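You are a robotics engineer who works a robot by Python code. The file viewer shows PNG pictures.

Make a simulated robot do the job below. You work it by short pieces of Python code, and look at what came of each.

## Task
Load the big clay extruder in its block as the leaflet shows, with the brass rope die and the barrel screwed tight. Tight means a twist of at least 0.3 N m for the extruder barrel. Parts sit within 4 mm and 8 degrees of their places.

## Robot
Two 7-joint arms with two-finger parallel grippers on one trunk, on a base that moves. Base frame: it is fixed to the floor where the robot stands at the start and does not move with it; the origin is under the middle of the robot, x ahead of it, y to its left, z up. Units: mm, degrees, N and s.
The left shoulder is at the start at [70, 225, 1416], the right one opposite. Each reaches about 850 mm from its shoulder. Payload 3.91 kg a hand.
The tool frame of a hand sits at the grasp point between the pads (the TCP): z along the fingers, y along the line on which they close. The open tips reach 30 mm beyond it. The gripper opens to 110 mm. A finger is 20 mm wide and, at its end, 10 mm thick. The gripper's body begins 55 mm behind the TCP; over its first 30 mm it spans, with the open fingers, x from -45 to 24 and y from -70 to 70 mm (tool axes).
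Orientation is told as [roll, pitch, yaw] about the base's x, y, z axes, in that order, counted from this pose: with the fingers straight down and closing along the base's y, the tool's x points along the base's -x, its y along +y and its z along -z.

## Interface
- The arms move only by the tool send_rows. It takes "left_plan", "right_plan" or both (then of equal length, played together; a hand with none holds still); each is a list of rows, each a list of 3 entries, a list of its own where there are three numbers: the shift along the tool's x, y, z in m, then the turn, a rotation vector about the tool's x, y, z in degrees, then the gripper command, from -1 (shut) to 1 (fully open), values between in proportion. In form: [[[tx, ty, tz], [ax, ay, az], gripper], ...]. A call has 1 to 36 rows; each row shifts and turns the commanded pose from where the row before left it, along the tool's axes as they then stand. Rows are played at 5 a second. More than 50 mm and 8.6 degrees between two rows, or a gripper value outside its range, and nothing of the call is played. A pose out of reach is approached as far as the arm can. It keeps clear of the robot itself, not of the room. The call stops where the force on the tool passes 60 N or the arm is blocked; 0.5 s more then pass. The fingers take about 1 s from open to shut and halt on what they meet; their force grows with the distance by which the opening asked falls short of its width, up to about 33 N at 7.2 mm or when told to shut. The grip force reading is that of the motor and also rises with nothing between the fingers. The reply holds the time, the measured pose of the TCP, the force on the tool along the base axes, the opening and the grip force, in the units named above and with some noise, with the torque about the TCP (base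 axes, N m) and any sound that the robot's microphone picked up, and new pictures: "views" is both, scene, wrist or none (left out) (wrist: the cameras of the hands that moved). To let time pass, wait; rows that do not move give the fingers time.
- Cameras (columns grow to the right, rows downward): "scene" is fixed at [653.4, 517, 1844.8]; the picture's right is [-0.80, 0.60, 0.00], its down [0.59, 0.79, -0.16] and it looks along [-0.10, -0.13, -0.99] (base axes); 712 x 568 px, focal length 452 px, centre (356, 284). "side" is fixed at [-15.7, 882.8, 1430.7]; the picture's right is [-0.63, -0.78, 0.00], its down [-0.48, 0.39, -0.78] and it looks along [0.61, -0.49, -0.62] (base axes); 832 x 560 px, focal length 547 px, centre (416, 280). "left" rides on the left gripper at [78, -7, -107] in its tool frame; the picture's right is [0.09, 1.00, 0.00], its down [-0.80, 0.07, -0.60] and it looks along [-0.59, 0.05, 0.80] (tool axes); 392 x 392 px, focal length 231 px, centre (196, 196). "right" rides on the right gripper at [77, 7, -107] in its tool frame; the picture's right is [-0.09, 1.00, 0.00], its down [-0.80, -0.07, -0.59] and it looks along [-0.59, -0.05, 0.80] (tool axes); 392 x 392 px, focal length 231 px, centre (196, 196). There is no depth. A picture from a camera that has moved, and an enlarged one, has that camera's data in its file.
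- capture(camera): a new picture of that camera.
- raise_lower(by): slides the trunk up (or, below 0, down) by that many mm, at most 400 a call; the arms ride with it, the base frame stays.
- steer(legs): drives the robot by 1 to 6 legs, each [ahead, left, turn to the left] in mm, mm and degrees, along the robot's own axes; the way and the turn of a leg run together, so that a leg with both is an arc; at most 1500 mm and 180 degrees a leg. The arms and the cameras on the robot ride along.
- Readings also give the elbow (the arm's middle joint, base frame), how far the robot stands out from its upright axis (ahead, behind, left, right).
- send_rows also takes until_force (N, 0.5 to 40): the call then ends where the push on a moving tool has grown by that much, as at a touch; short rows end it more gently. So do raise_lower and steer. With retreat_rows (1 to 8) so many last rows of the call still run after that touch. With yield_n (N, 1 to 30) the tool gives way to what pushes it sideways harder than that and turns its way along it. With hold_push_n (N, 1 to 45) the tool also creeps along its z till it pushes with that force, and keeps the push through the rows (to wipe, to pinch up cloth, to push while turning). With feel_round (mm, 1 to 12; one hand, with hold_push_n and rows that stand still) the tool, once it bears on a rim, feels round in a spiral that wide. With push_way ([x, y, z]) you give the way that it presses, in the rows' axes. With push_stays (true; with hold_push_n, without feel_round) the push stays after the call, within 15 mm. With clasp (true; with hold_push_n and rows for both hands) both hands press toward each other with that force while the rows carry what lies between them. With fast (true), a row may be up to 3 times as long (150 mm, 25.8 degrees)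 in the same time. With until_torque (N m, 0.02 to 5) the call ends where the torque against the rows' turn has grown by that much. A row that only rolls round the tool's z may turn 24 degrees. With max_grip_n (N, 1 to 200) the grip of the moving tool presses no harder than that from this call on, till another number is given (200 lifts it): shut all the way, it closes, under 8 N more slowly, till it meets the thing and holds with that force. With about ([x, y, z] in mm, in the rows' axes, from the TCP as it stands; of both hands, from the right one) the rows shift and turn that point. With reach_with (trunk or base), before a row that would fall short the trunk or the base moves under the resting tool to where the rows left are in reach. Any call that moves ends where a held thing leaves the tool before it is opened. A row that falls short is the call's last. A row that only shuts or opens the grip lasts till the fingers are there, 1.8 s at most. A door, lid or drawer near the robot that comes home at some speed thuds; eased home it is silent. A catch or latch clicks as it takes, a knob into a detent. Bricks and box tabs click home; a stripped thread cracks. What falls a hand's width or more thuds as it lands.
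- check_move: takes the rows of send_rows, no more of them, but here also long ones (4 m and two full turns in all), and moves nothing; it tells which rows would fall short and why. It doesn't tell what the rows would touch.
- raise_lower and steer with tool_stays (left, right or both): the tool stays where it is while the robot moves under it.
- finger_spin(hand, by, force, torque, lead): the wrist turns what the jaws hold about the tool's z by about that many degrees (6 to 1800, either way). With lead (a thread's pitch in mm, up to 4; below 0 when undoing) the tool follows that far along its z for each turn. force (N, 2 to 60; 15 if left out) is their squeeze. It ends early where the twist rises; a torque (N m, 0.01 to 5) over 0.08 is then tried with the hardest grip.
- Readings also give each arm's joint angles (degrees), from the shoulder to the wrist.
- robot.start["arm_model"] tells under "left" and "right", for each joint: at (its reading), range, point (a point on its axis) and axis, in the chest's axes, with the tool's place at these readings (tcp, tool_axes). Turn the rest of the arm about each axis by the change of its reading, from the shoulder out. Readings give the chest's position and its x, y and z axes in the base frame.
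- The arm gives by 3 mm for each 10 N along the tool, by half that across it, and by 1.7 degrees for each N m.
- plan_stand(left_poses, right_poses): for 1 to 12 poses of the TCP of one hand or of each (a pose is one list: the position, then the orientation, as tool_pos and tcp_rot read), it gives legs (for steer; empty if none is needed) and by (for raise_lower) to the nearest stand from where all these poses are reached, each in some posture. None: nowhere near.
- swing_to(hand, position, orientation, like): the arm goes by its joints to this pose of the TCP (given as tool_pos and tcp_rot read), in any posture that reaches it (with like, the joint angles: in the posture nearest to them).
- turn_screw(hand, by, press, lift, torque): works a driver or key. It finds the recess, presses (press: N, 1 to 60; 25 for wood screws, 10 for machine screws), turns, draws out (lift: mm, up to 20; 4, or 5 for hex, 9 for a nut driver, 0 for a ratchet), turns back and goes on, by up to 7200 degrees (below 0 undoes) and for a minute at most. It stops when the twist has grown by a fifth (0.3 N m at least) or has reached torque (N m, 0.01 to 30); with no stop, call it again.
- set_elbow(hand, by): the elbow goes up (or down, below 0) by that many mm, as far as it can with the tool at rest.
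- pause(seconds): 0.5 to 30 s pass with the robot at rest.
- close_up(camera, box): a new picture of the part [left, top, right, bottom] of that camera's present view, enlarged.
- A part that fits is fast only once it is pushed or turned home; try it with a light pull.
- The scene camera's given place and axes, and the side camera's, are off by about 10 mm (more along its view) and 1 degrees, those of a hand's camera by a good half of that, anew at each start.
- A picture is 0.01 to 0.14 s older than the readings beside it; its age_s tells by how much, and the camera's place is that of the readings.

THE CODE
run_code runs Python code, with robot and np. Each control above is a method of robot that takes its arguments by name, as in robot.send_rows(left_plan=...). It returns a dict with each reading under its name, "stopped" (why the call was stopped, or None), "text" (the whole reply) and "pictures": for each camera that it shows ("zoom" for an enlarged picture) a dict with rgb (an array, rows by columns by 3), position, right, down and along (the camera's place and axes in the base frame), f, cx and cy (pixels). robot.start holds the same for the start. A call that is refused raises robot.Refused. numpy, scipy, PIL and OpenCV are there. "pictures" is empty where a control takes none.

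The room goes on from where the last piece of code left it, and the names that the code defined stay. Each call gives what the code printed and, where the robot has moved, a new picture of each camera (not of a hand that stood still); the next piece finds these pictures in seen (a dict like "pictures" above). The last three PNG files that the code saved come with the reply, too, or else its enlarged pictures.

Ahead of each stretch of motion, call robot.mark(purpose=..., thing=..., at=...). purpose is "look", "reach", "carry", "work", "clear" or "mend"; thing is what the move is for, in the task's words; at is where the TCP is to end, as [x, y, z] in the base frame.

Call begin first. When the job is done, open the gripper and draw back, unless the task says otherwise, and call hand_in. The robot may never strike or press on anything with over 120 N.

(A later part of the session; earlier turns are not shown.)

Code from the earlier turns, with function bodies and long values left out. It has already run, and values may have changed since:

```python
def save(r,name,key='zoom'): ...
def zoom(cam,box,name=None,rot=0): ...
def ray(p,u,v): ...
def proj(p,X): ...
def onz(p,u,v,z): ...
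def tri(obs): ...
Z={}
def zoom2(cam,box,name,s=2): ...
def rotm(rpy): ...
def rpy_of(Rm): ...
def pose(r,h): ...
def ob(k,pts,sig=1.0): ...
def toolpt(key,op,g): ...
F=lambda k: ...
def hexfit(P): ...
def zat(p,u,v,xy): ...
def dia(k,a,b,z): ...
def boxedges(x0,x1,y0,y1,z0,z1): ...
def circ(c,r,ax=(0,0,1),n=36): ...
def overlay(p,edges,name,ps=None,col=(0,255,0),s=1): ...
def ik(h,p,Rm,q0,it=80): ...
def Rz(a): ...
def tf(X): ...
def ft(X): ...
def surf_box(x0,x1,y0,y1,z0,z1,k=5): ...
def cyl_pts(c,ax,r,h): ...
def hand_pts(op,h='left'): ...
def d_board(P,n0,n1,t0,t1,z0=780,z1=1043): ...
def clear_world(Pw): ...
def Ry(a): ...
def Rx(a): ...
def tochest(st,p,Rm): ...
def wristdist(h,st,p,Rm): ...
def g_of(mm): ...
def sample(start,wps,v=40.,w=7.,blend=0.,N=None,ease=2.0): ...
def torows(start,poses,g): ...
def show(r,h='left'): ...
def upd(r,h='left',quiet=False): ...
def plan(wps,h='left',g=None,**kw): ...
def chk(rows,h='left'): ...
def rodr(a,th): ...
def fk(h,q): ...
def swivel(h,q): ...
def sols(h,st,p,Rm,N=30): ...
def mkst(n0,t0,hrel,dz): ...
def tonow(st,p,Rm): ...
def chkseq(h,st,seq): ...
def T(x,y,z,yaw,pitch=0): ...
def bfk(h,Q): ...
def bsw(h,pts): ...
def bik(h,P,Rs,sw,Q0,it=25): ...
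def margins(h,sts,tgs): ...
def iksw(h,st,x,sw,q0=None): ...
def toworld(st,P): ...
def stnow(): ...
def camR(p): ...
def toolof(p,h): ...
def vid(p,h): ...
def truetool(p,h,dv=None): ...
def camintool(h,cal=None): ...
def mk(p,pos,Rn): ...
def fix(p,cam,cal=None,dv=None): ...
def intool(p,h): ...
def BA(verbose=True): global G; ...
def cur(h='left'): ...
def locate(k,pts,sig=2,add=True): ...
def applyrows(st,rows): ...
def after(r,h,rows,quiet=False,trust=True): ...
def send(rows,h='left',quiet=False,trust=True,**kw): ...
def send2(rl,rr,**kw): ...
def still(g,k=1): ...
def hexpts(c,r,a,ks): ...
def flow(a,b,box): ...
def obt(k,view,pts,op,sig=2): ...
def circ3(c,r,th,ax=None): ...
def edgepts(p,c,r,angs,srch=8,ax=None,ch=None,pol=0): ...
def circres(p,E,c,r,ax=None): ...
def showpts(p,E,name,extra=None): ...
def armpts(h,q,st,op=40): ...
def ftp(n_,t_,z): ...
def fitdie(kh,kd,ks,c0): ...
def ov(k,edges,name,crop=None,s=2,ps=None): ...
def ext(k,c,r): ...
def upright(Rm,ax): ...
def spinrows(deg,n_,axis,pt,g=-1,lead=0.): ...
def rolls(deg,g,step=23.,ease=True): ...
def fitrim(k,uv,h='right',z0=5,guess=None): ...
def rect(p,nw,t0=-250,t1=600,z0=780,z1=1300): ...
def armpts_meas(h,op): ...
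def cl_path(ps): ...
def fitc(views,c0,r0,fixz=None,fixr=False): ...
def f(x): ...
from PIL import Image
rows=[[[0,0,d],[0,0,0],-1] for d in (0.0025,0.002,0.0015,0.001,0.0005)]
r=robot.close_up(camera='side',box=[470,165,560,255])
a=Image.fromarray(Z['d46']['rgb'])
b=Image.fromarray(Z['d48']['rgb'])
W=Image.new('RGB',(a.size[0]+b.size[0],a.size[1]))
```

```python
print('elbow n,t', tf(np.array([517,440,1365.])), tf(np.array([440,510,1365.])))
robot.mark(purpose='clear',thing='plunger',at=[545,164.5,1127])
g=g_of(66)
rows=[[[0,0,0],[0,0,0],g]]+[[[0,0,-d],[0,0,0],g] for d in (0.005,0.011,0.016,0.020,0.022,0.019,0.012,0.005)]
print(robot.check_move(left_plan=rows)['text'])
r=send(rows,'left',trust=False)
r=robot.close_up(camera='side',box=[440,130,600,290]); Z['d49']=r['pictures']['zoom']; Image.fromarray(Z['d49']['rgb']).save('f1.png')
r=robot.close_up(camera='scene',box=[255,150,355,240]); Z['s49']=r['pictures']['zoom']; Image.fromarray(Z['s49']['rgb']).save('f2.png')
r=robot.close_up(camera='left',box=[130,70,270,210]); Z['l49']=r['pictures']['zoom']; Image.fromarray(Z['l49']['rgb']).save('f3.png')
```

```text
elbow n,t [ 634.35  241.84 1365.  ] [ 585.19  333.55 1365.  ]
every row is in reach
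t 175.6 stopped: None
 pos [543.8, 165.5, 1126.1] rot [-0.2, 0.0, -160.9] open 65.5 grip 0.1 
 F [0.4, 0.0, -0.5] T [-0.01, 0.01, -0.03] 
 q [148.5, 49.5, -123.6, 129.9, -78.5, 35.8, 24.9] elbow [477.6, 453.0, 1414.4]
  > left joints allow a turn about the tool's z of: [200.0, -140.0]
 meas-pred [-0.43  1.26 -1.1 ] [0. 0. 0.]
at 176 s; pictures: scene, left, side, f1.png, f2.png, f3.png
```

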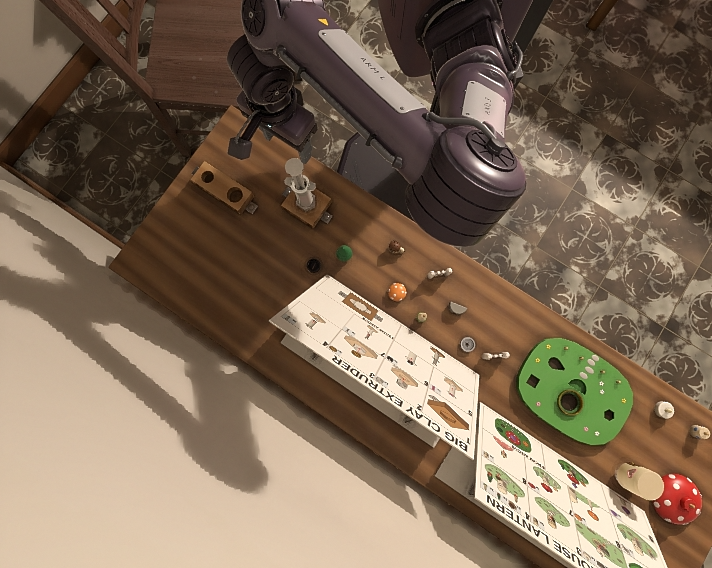

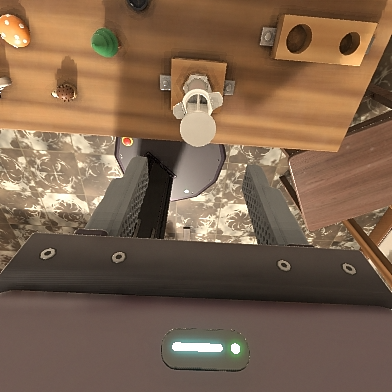

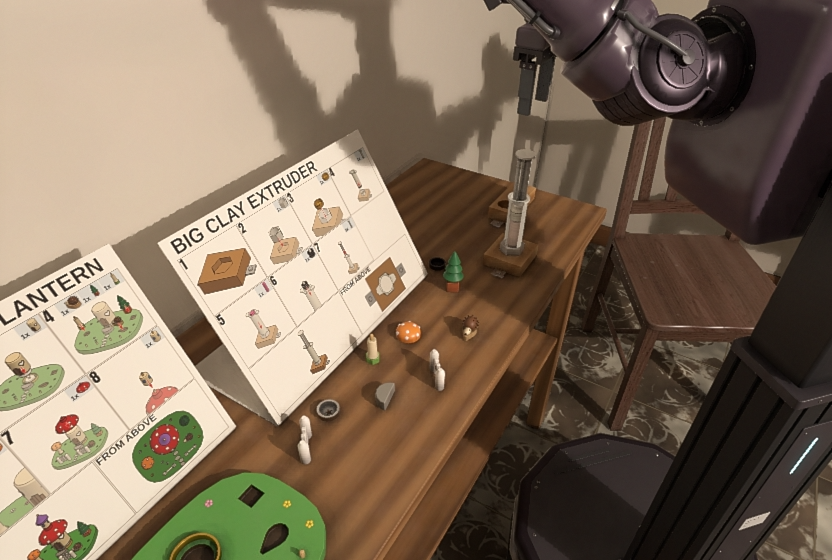

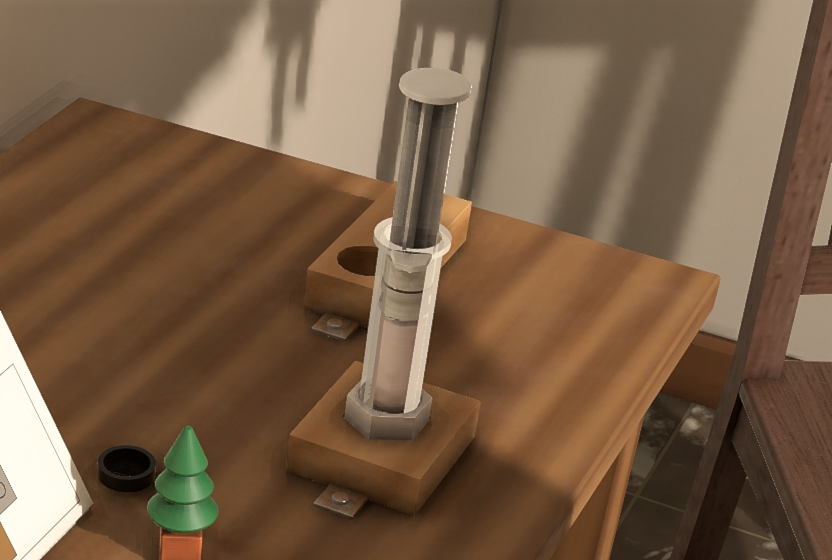

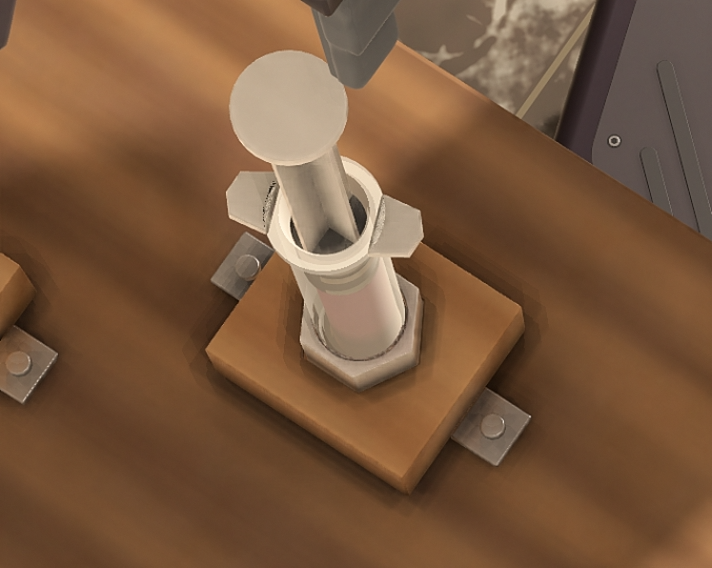

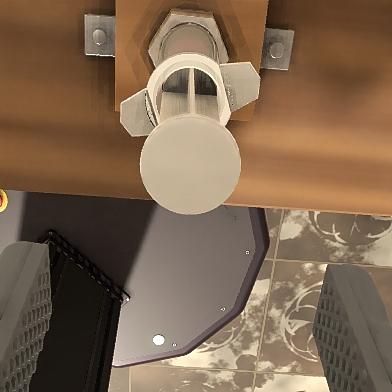

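```python
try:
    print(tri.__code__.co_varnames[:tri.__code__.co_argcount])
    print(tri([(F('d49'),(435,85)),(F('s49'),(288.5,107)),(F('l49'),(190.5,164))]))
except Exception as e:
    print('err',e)
a=Image.fromarray(robot.start['pictures']['scene']['rgb']); b=Image.fromarray(seen['scene']['rgb'])
W=Image.new('RGB',(a.size[0]*2,a.size[1])); W.paste(a,(0,0)); W.paste(b,(a.size[0],0)); W.save('c1.png')
a=Image.fromarray(robot.start['pictures']['side']['rgb']); b=Image.fromarray(seen['side']['rgb'])
W=Image.new('RGB',(a.size[0]*2,a.size[1])); W.paste(a,(0,0)); W.paste(b,(a.size[0],0)); W.save('c2.png')
r=robot.close_up(camera='side',box=[150,125,440,425]); Image.fromarray(r['pictures']['zoom']['rgb']).save('c3.png')
```

```text
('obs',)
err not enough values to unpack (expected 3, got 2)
at 176 s; pictures: c1.png, c2.png, c3.png
```

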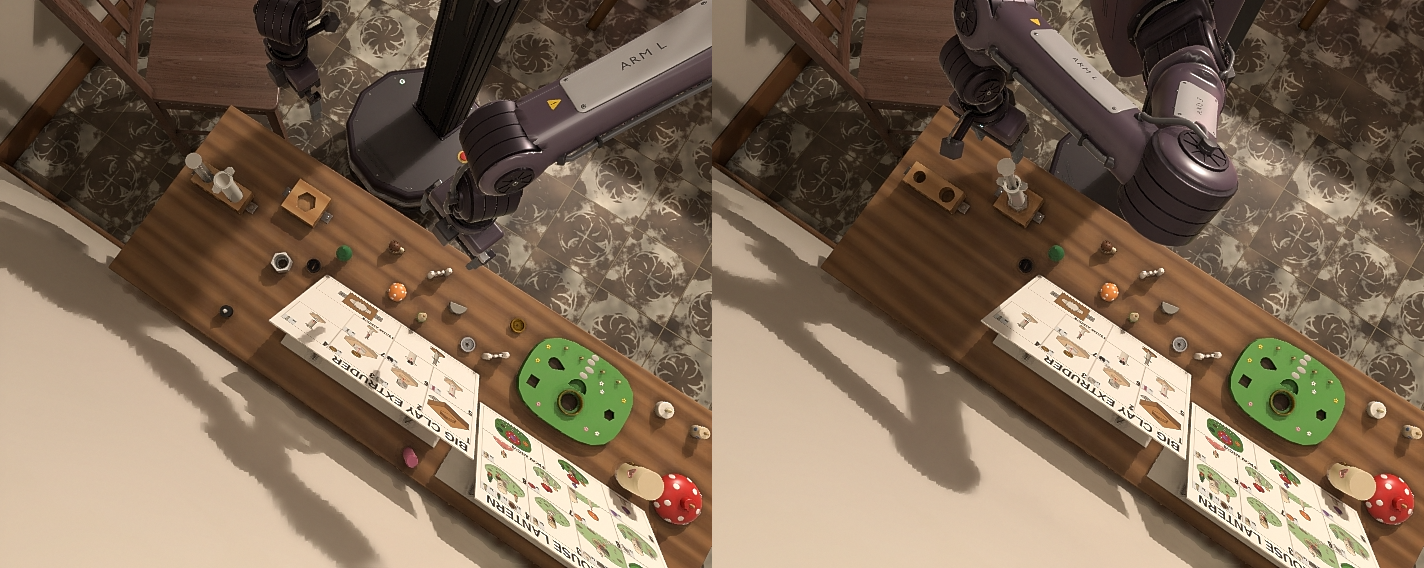

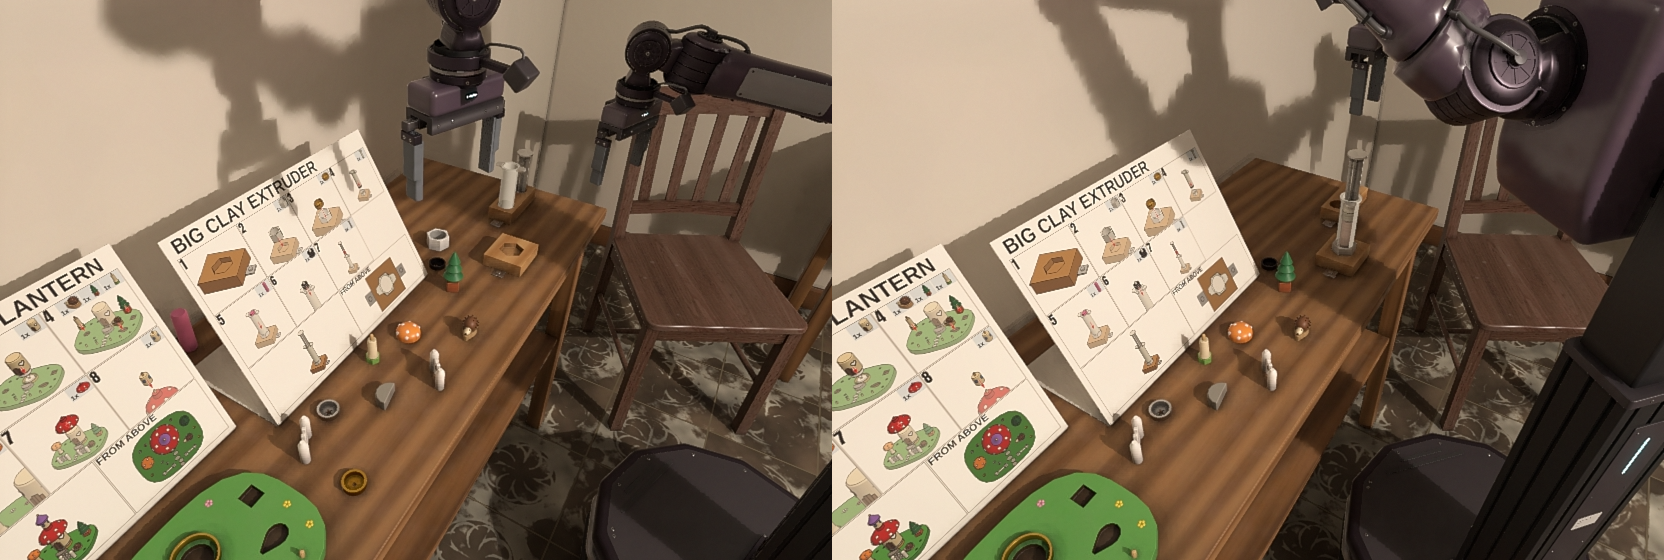

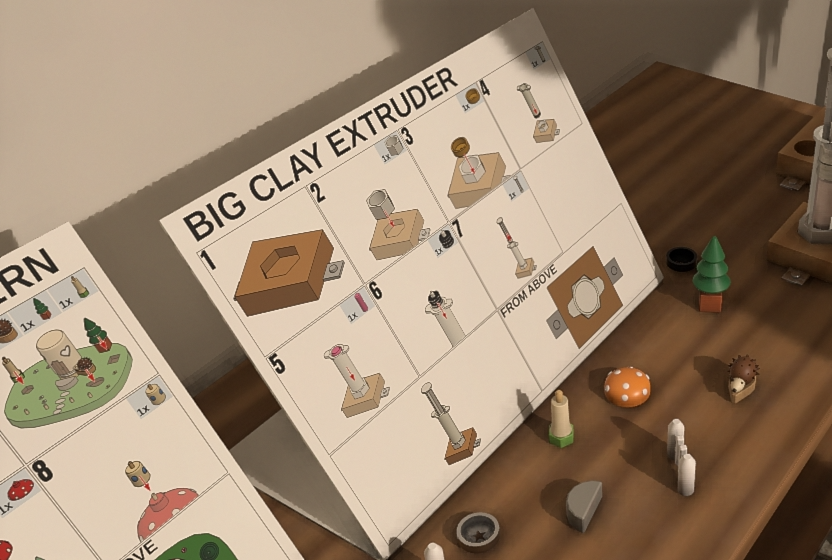

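```python
print(tri([(F('d49'),435,85),(F('s49'),288.5,107),(F('l49'),190.5,164)]))
r=robot.close_up(camera='scene',box=[330,280,395,332]); Image.fromarray(r['pictures']['zoom']['rgb']).rotate(180).save('c1.png')
r=robot.close_up(camera='side',box=[285,320,345,380]); Image.fromarray(r['pictures']['zoom']['rgb']).save('c2.png')
r=robot.close_up(camera='side',box=[355,250,415,316]); Image.fromarray(r['pictures']['zoom']['rgb']).save('c3.png')
```

```text
(array([ 546.4 ,  164.01, 1008.74]), [np.float64(0.678402984058563), np.float64(0.4982516302835875), np.float64(0.6965742881215324)])
at 176 s; pictures: c1.png, c2.png, c3.png
```

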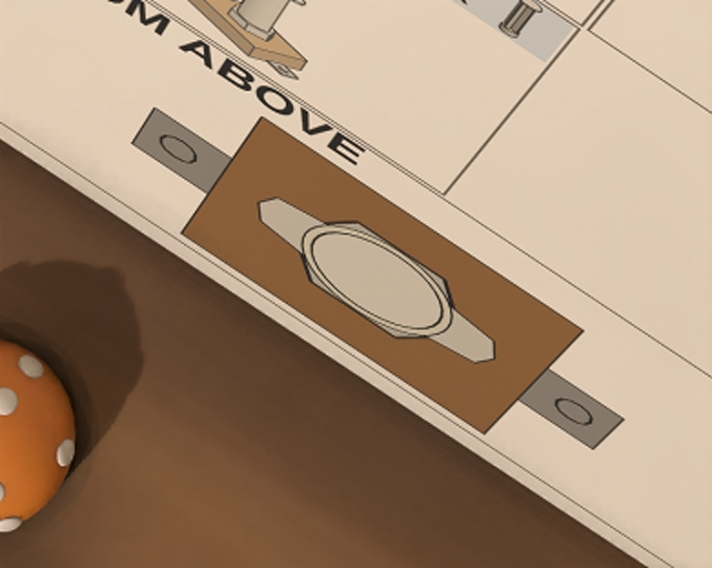

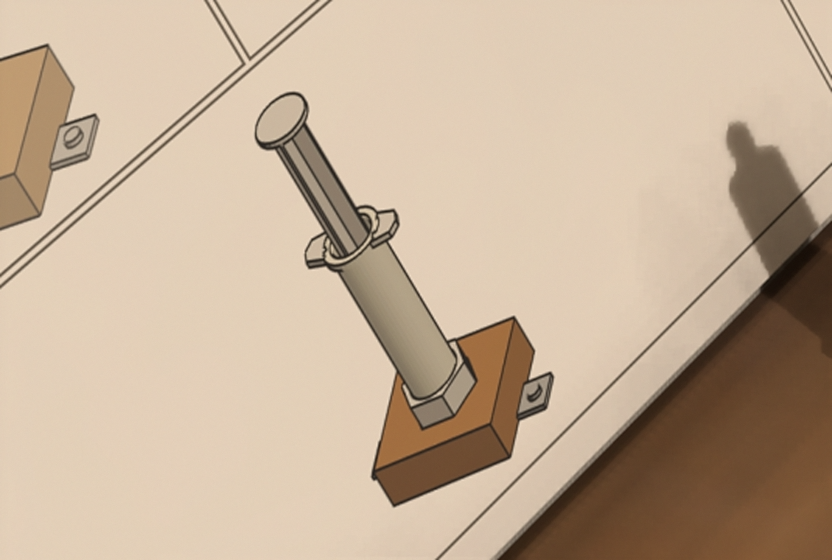

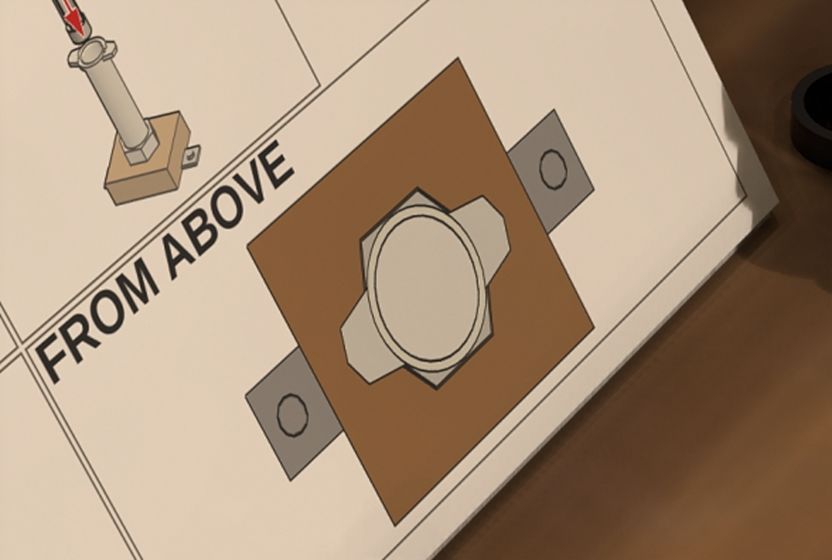

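Request:
hand_in()

```text
Handed in.
```

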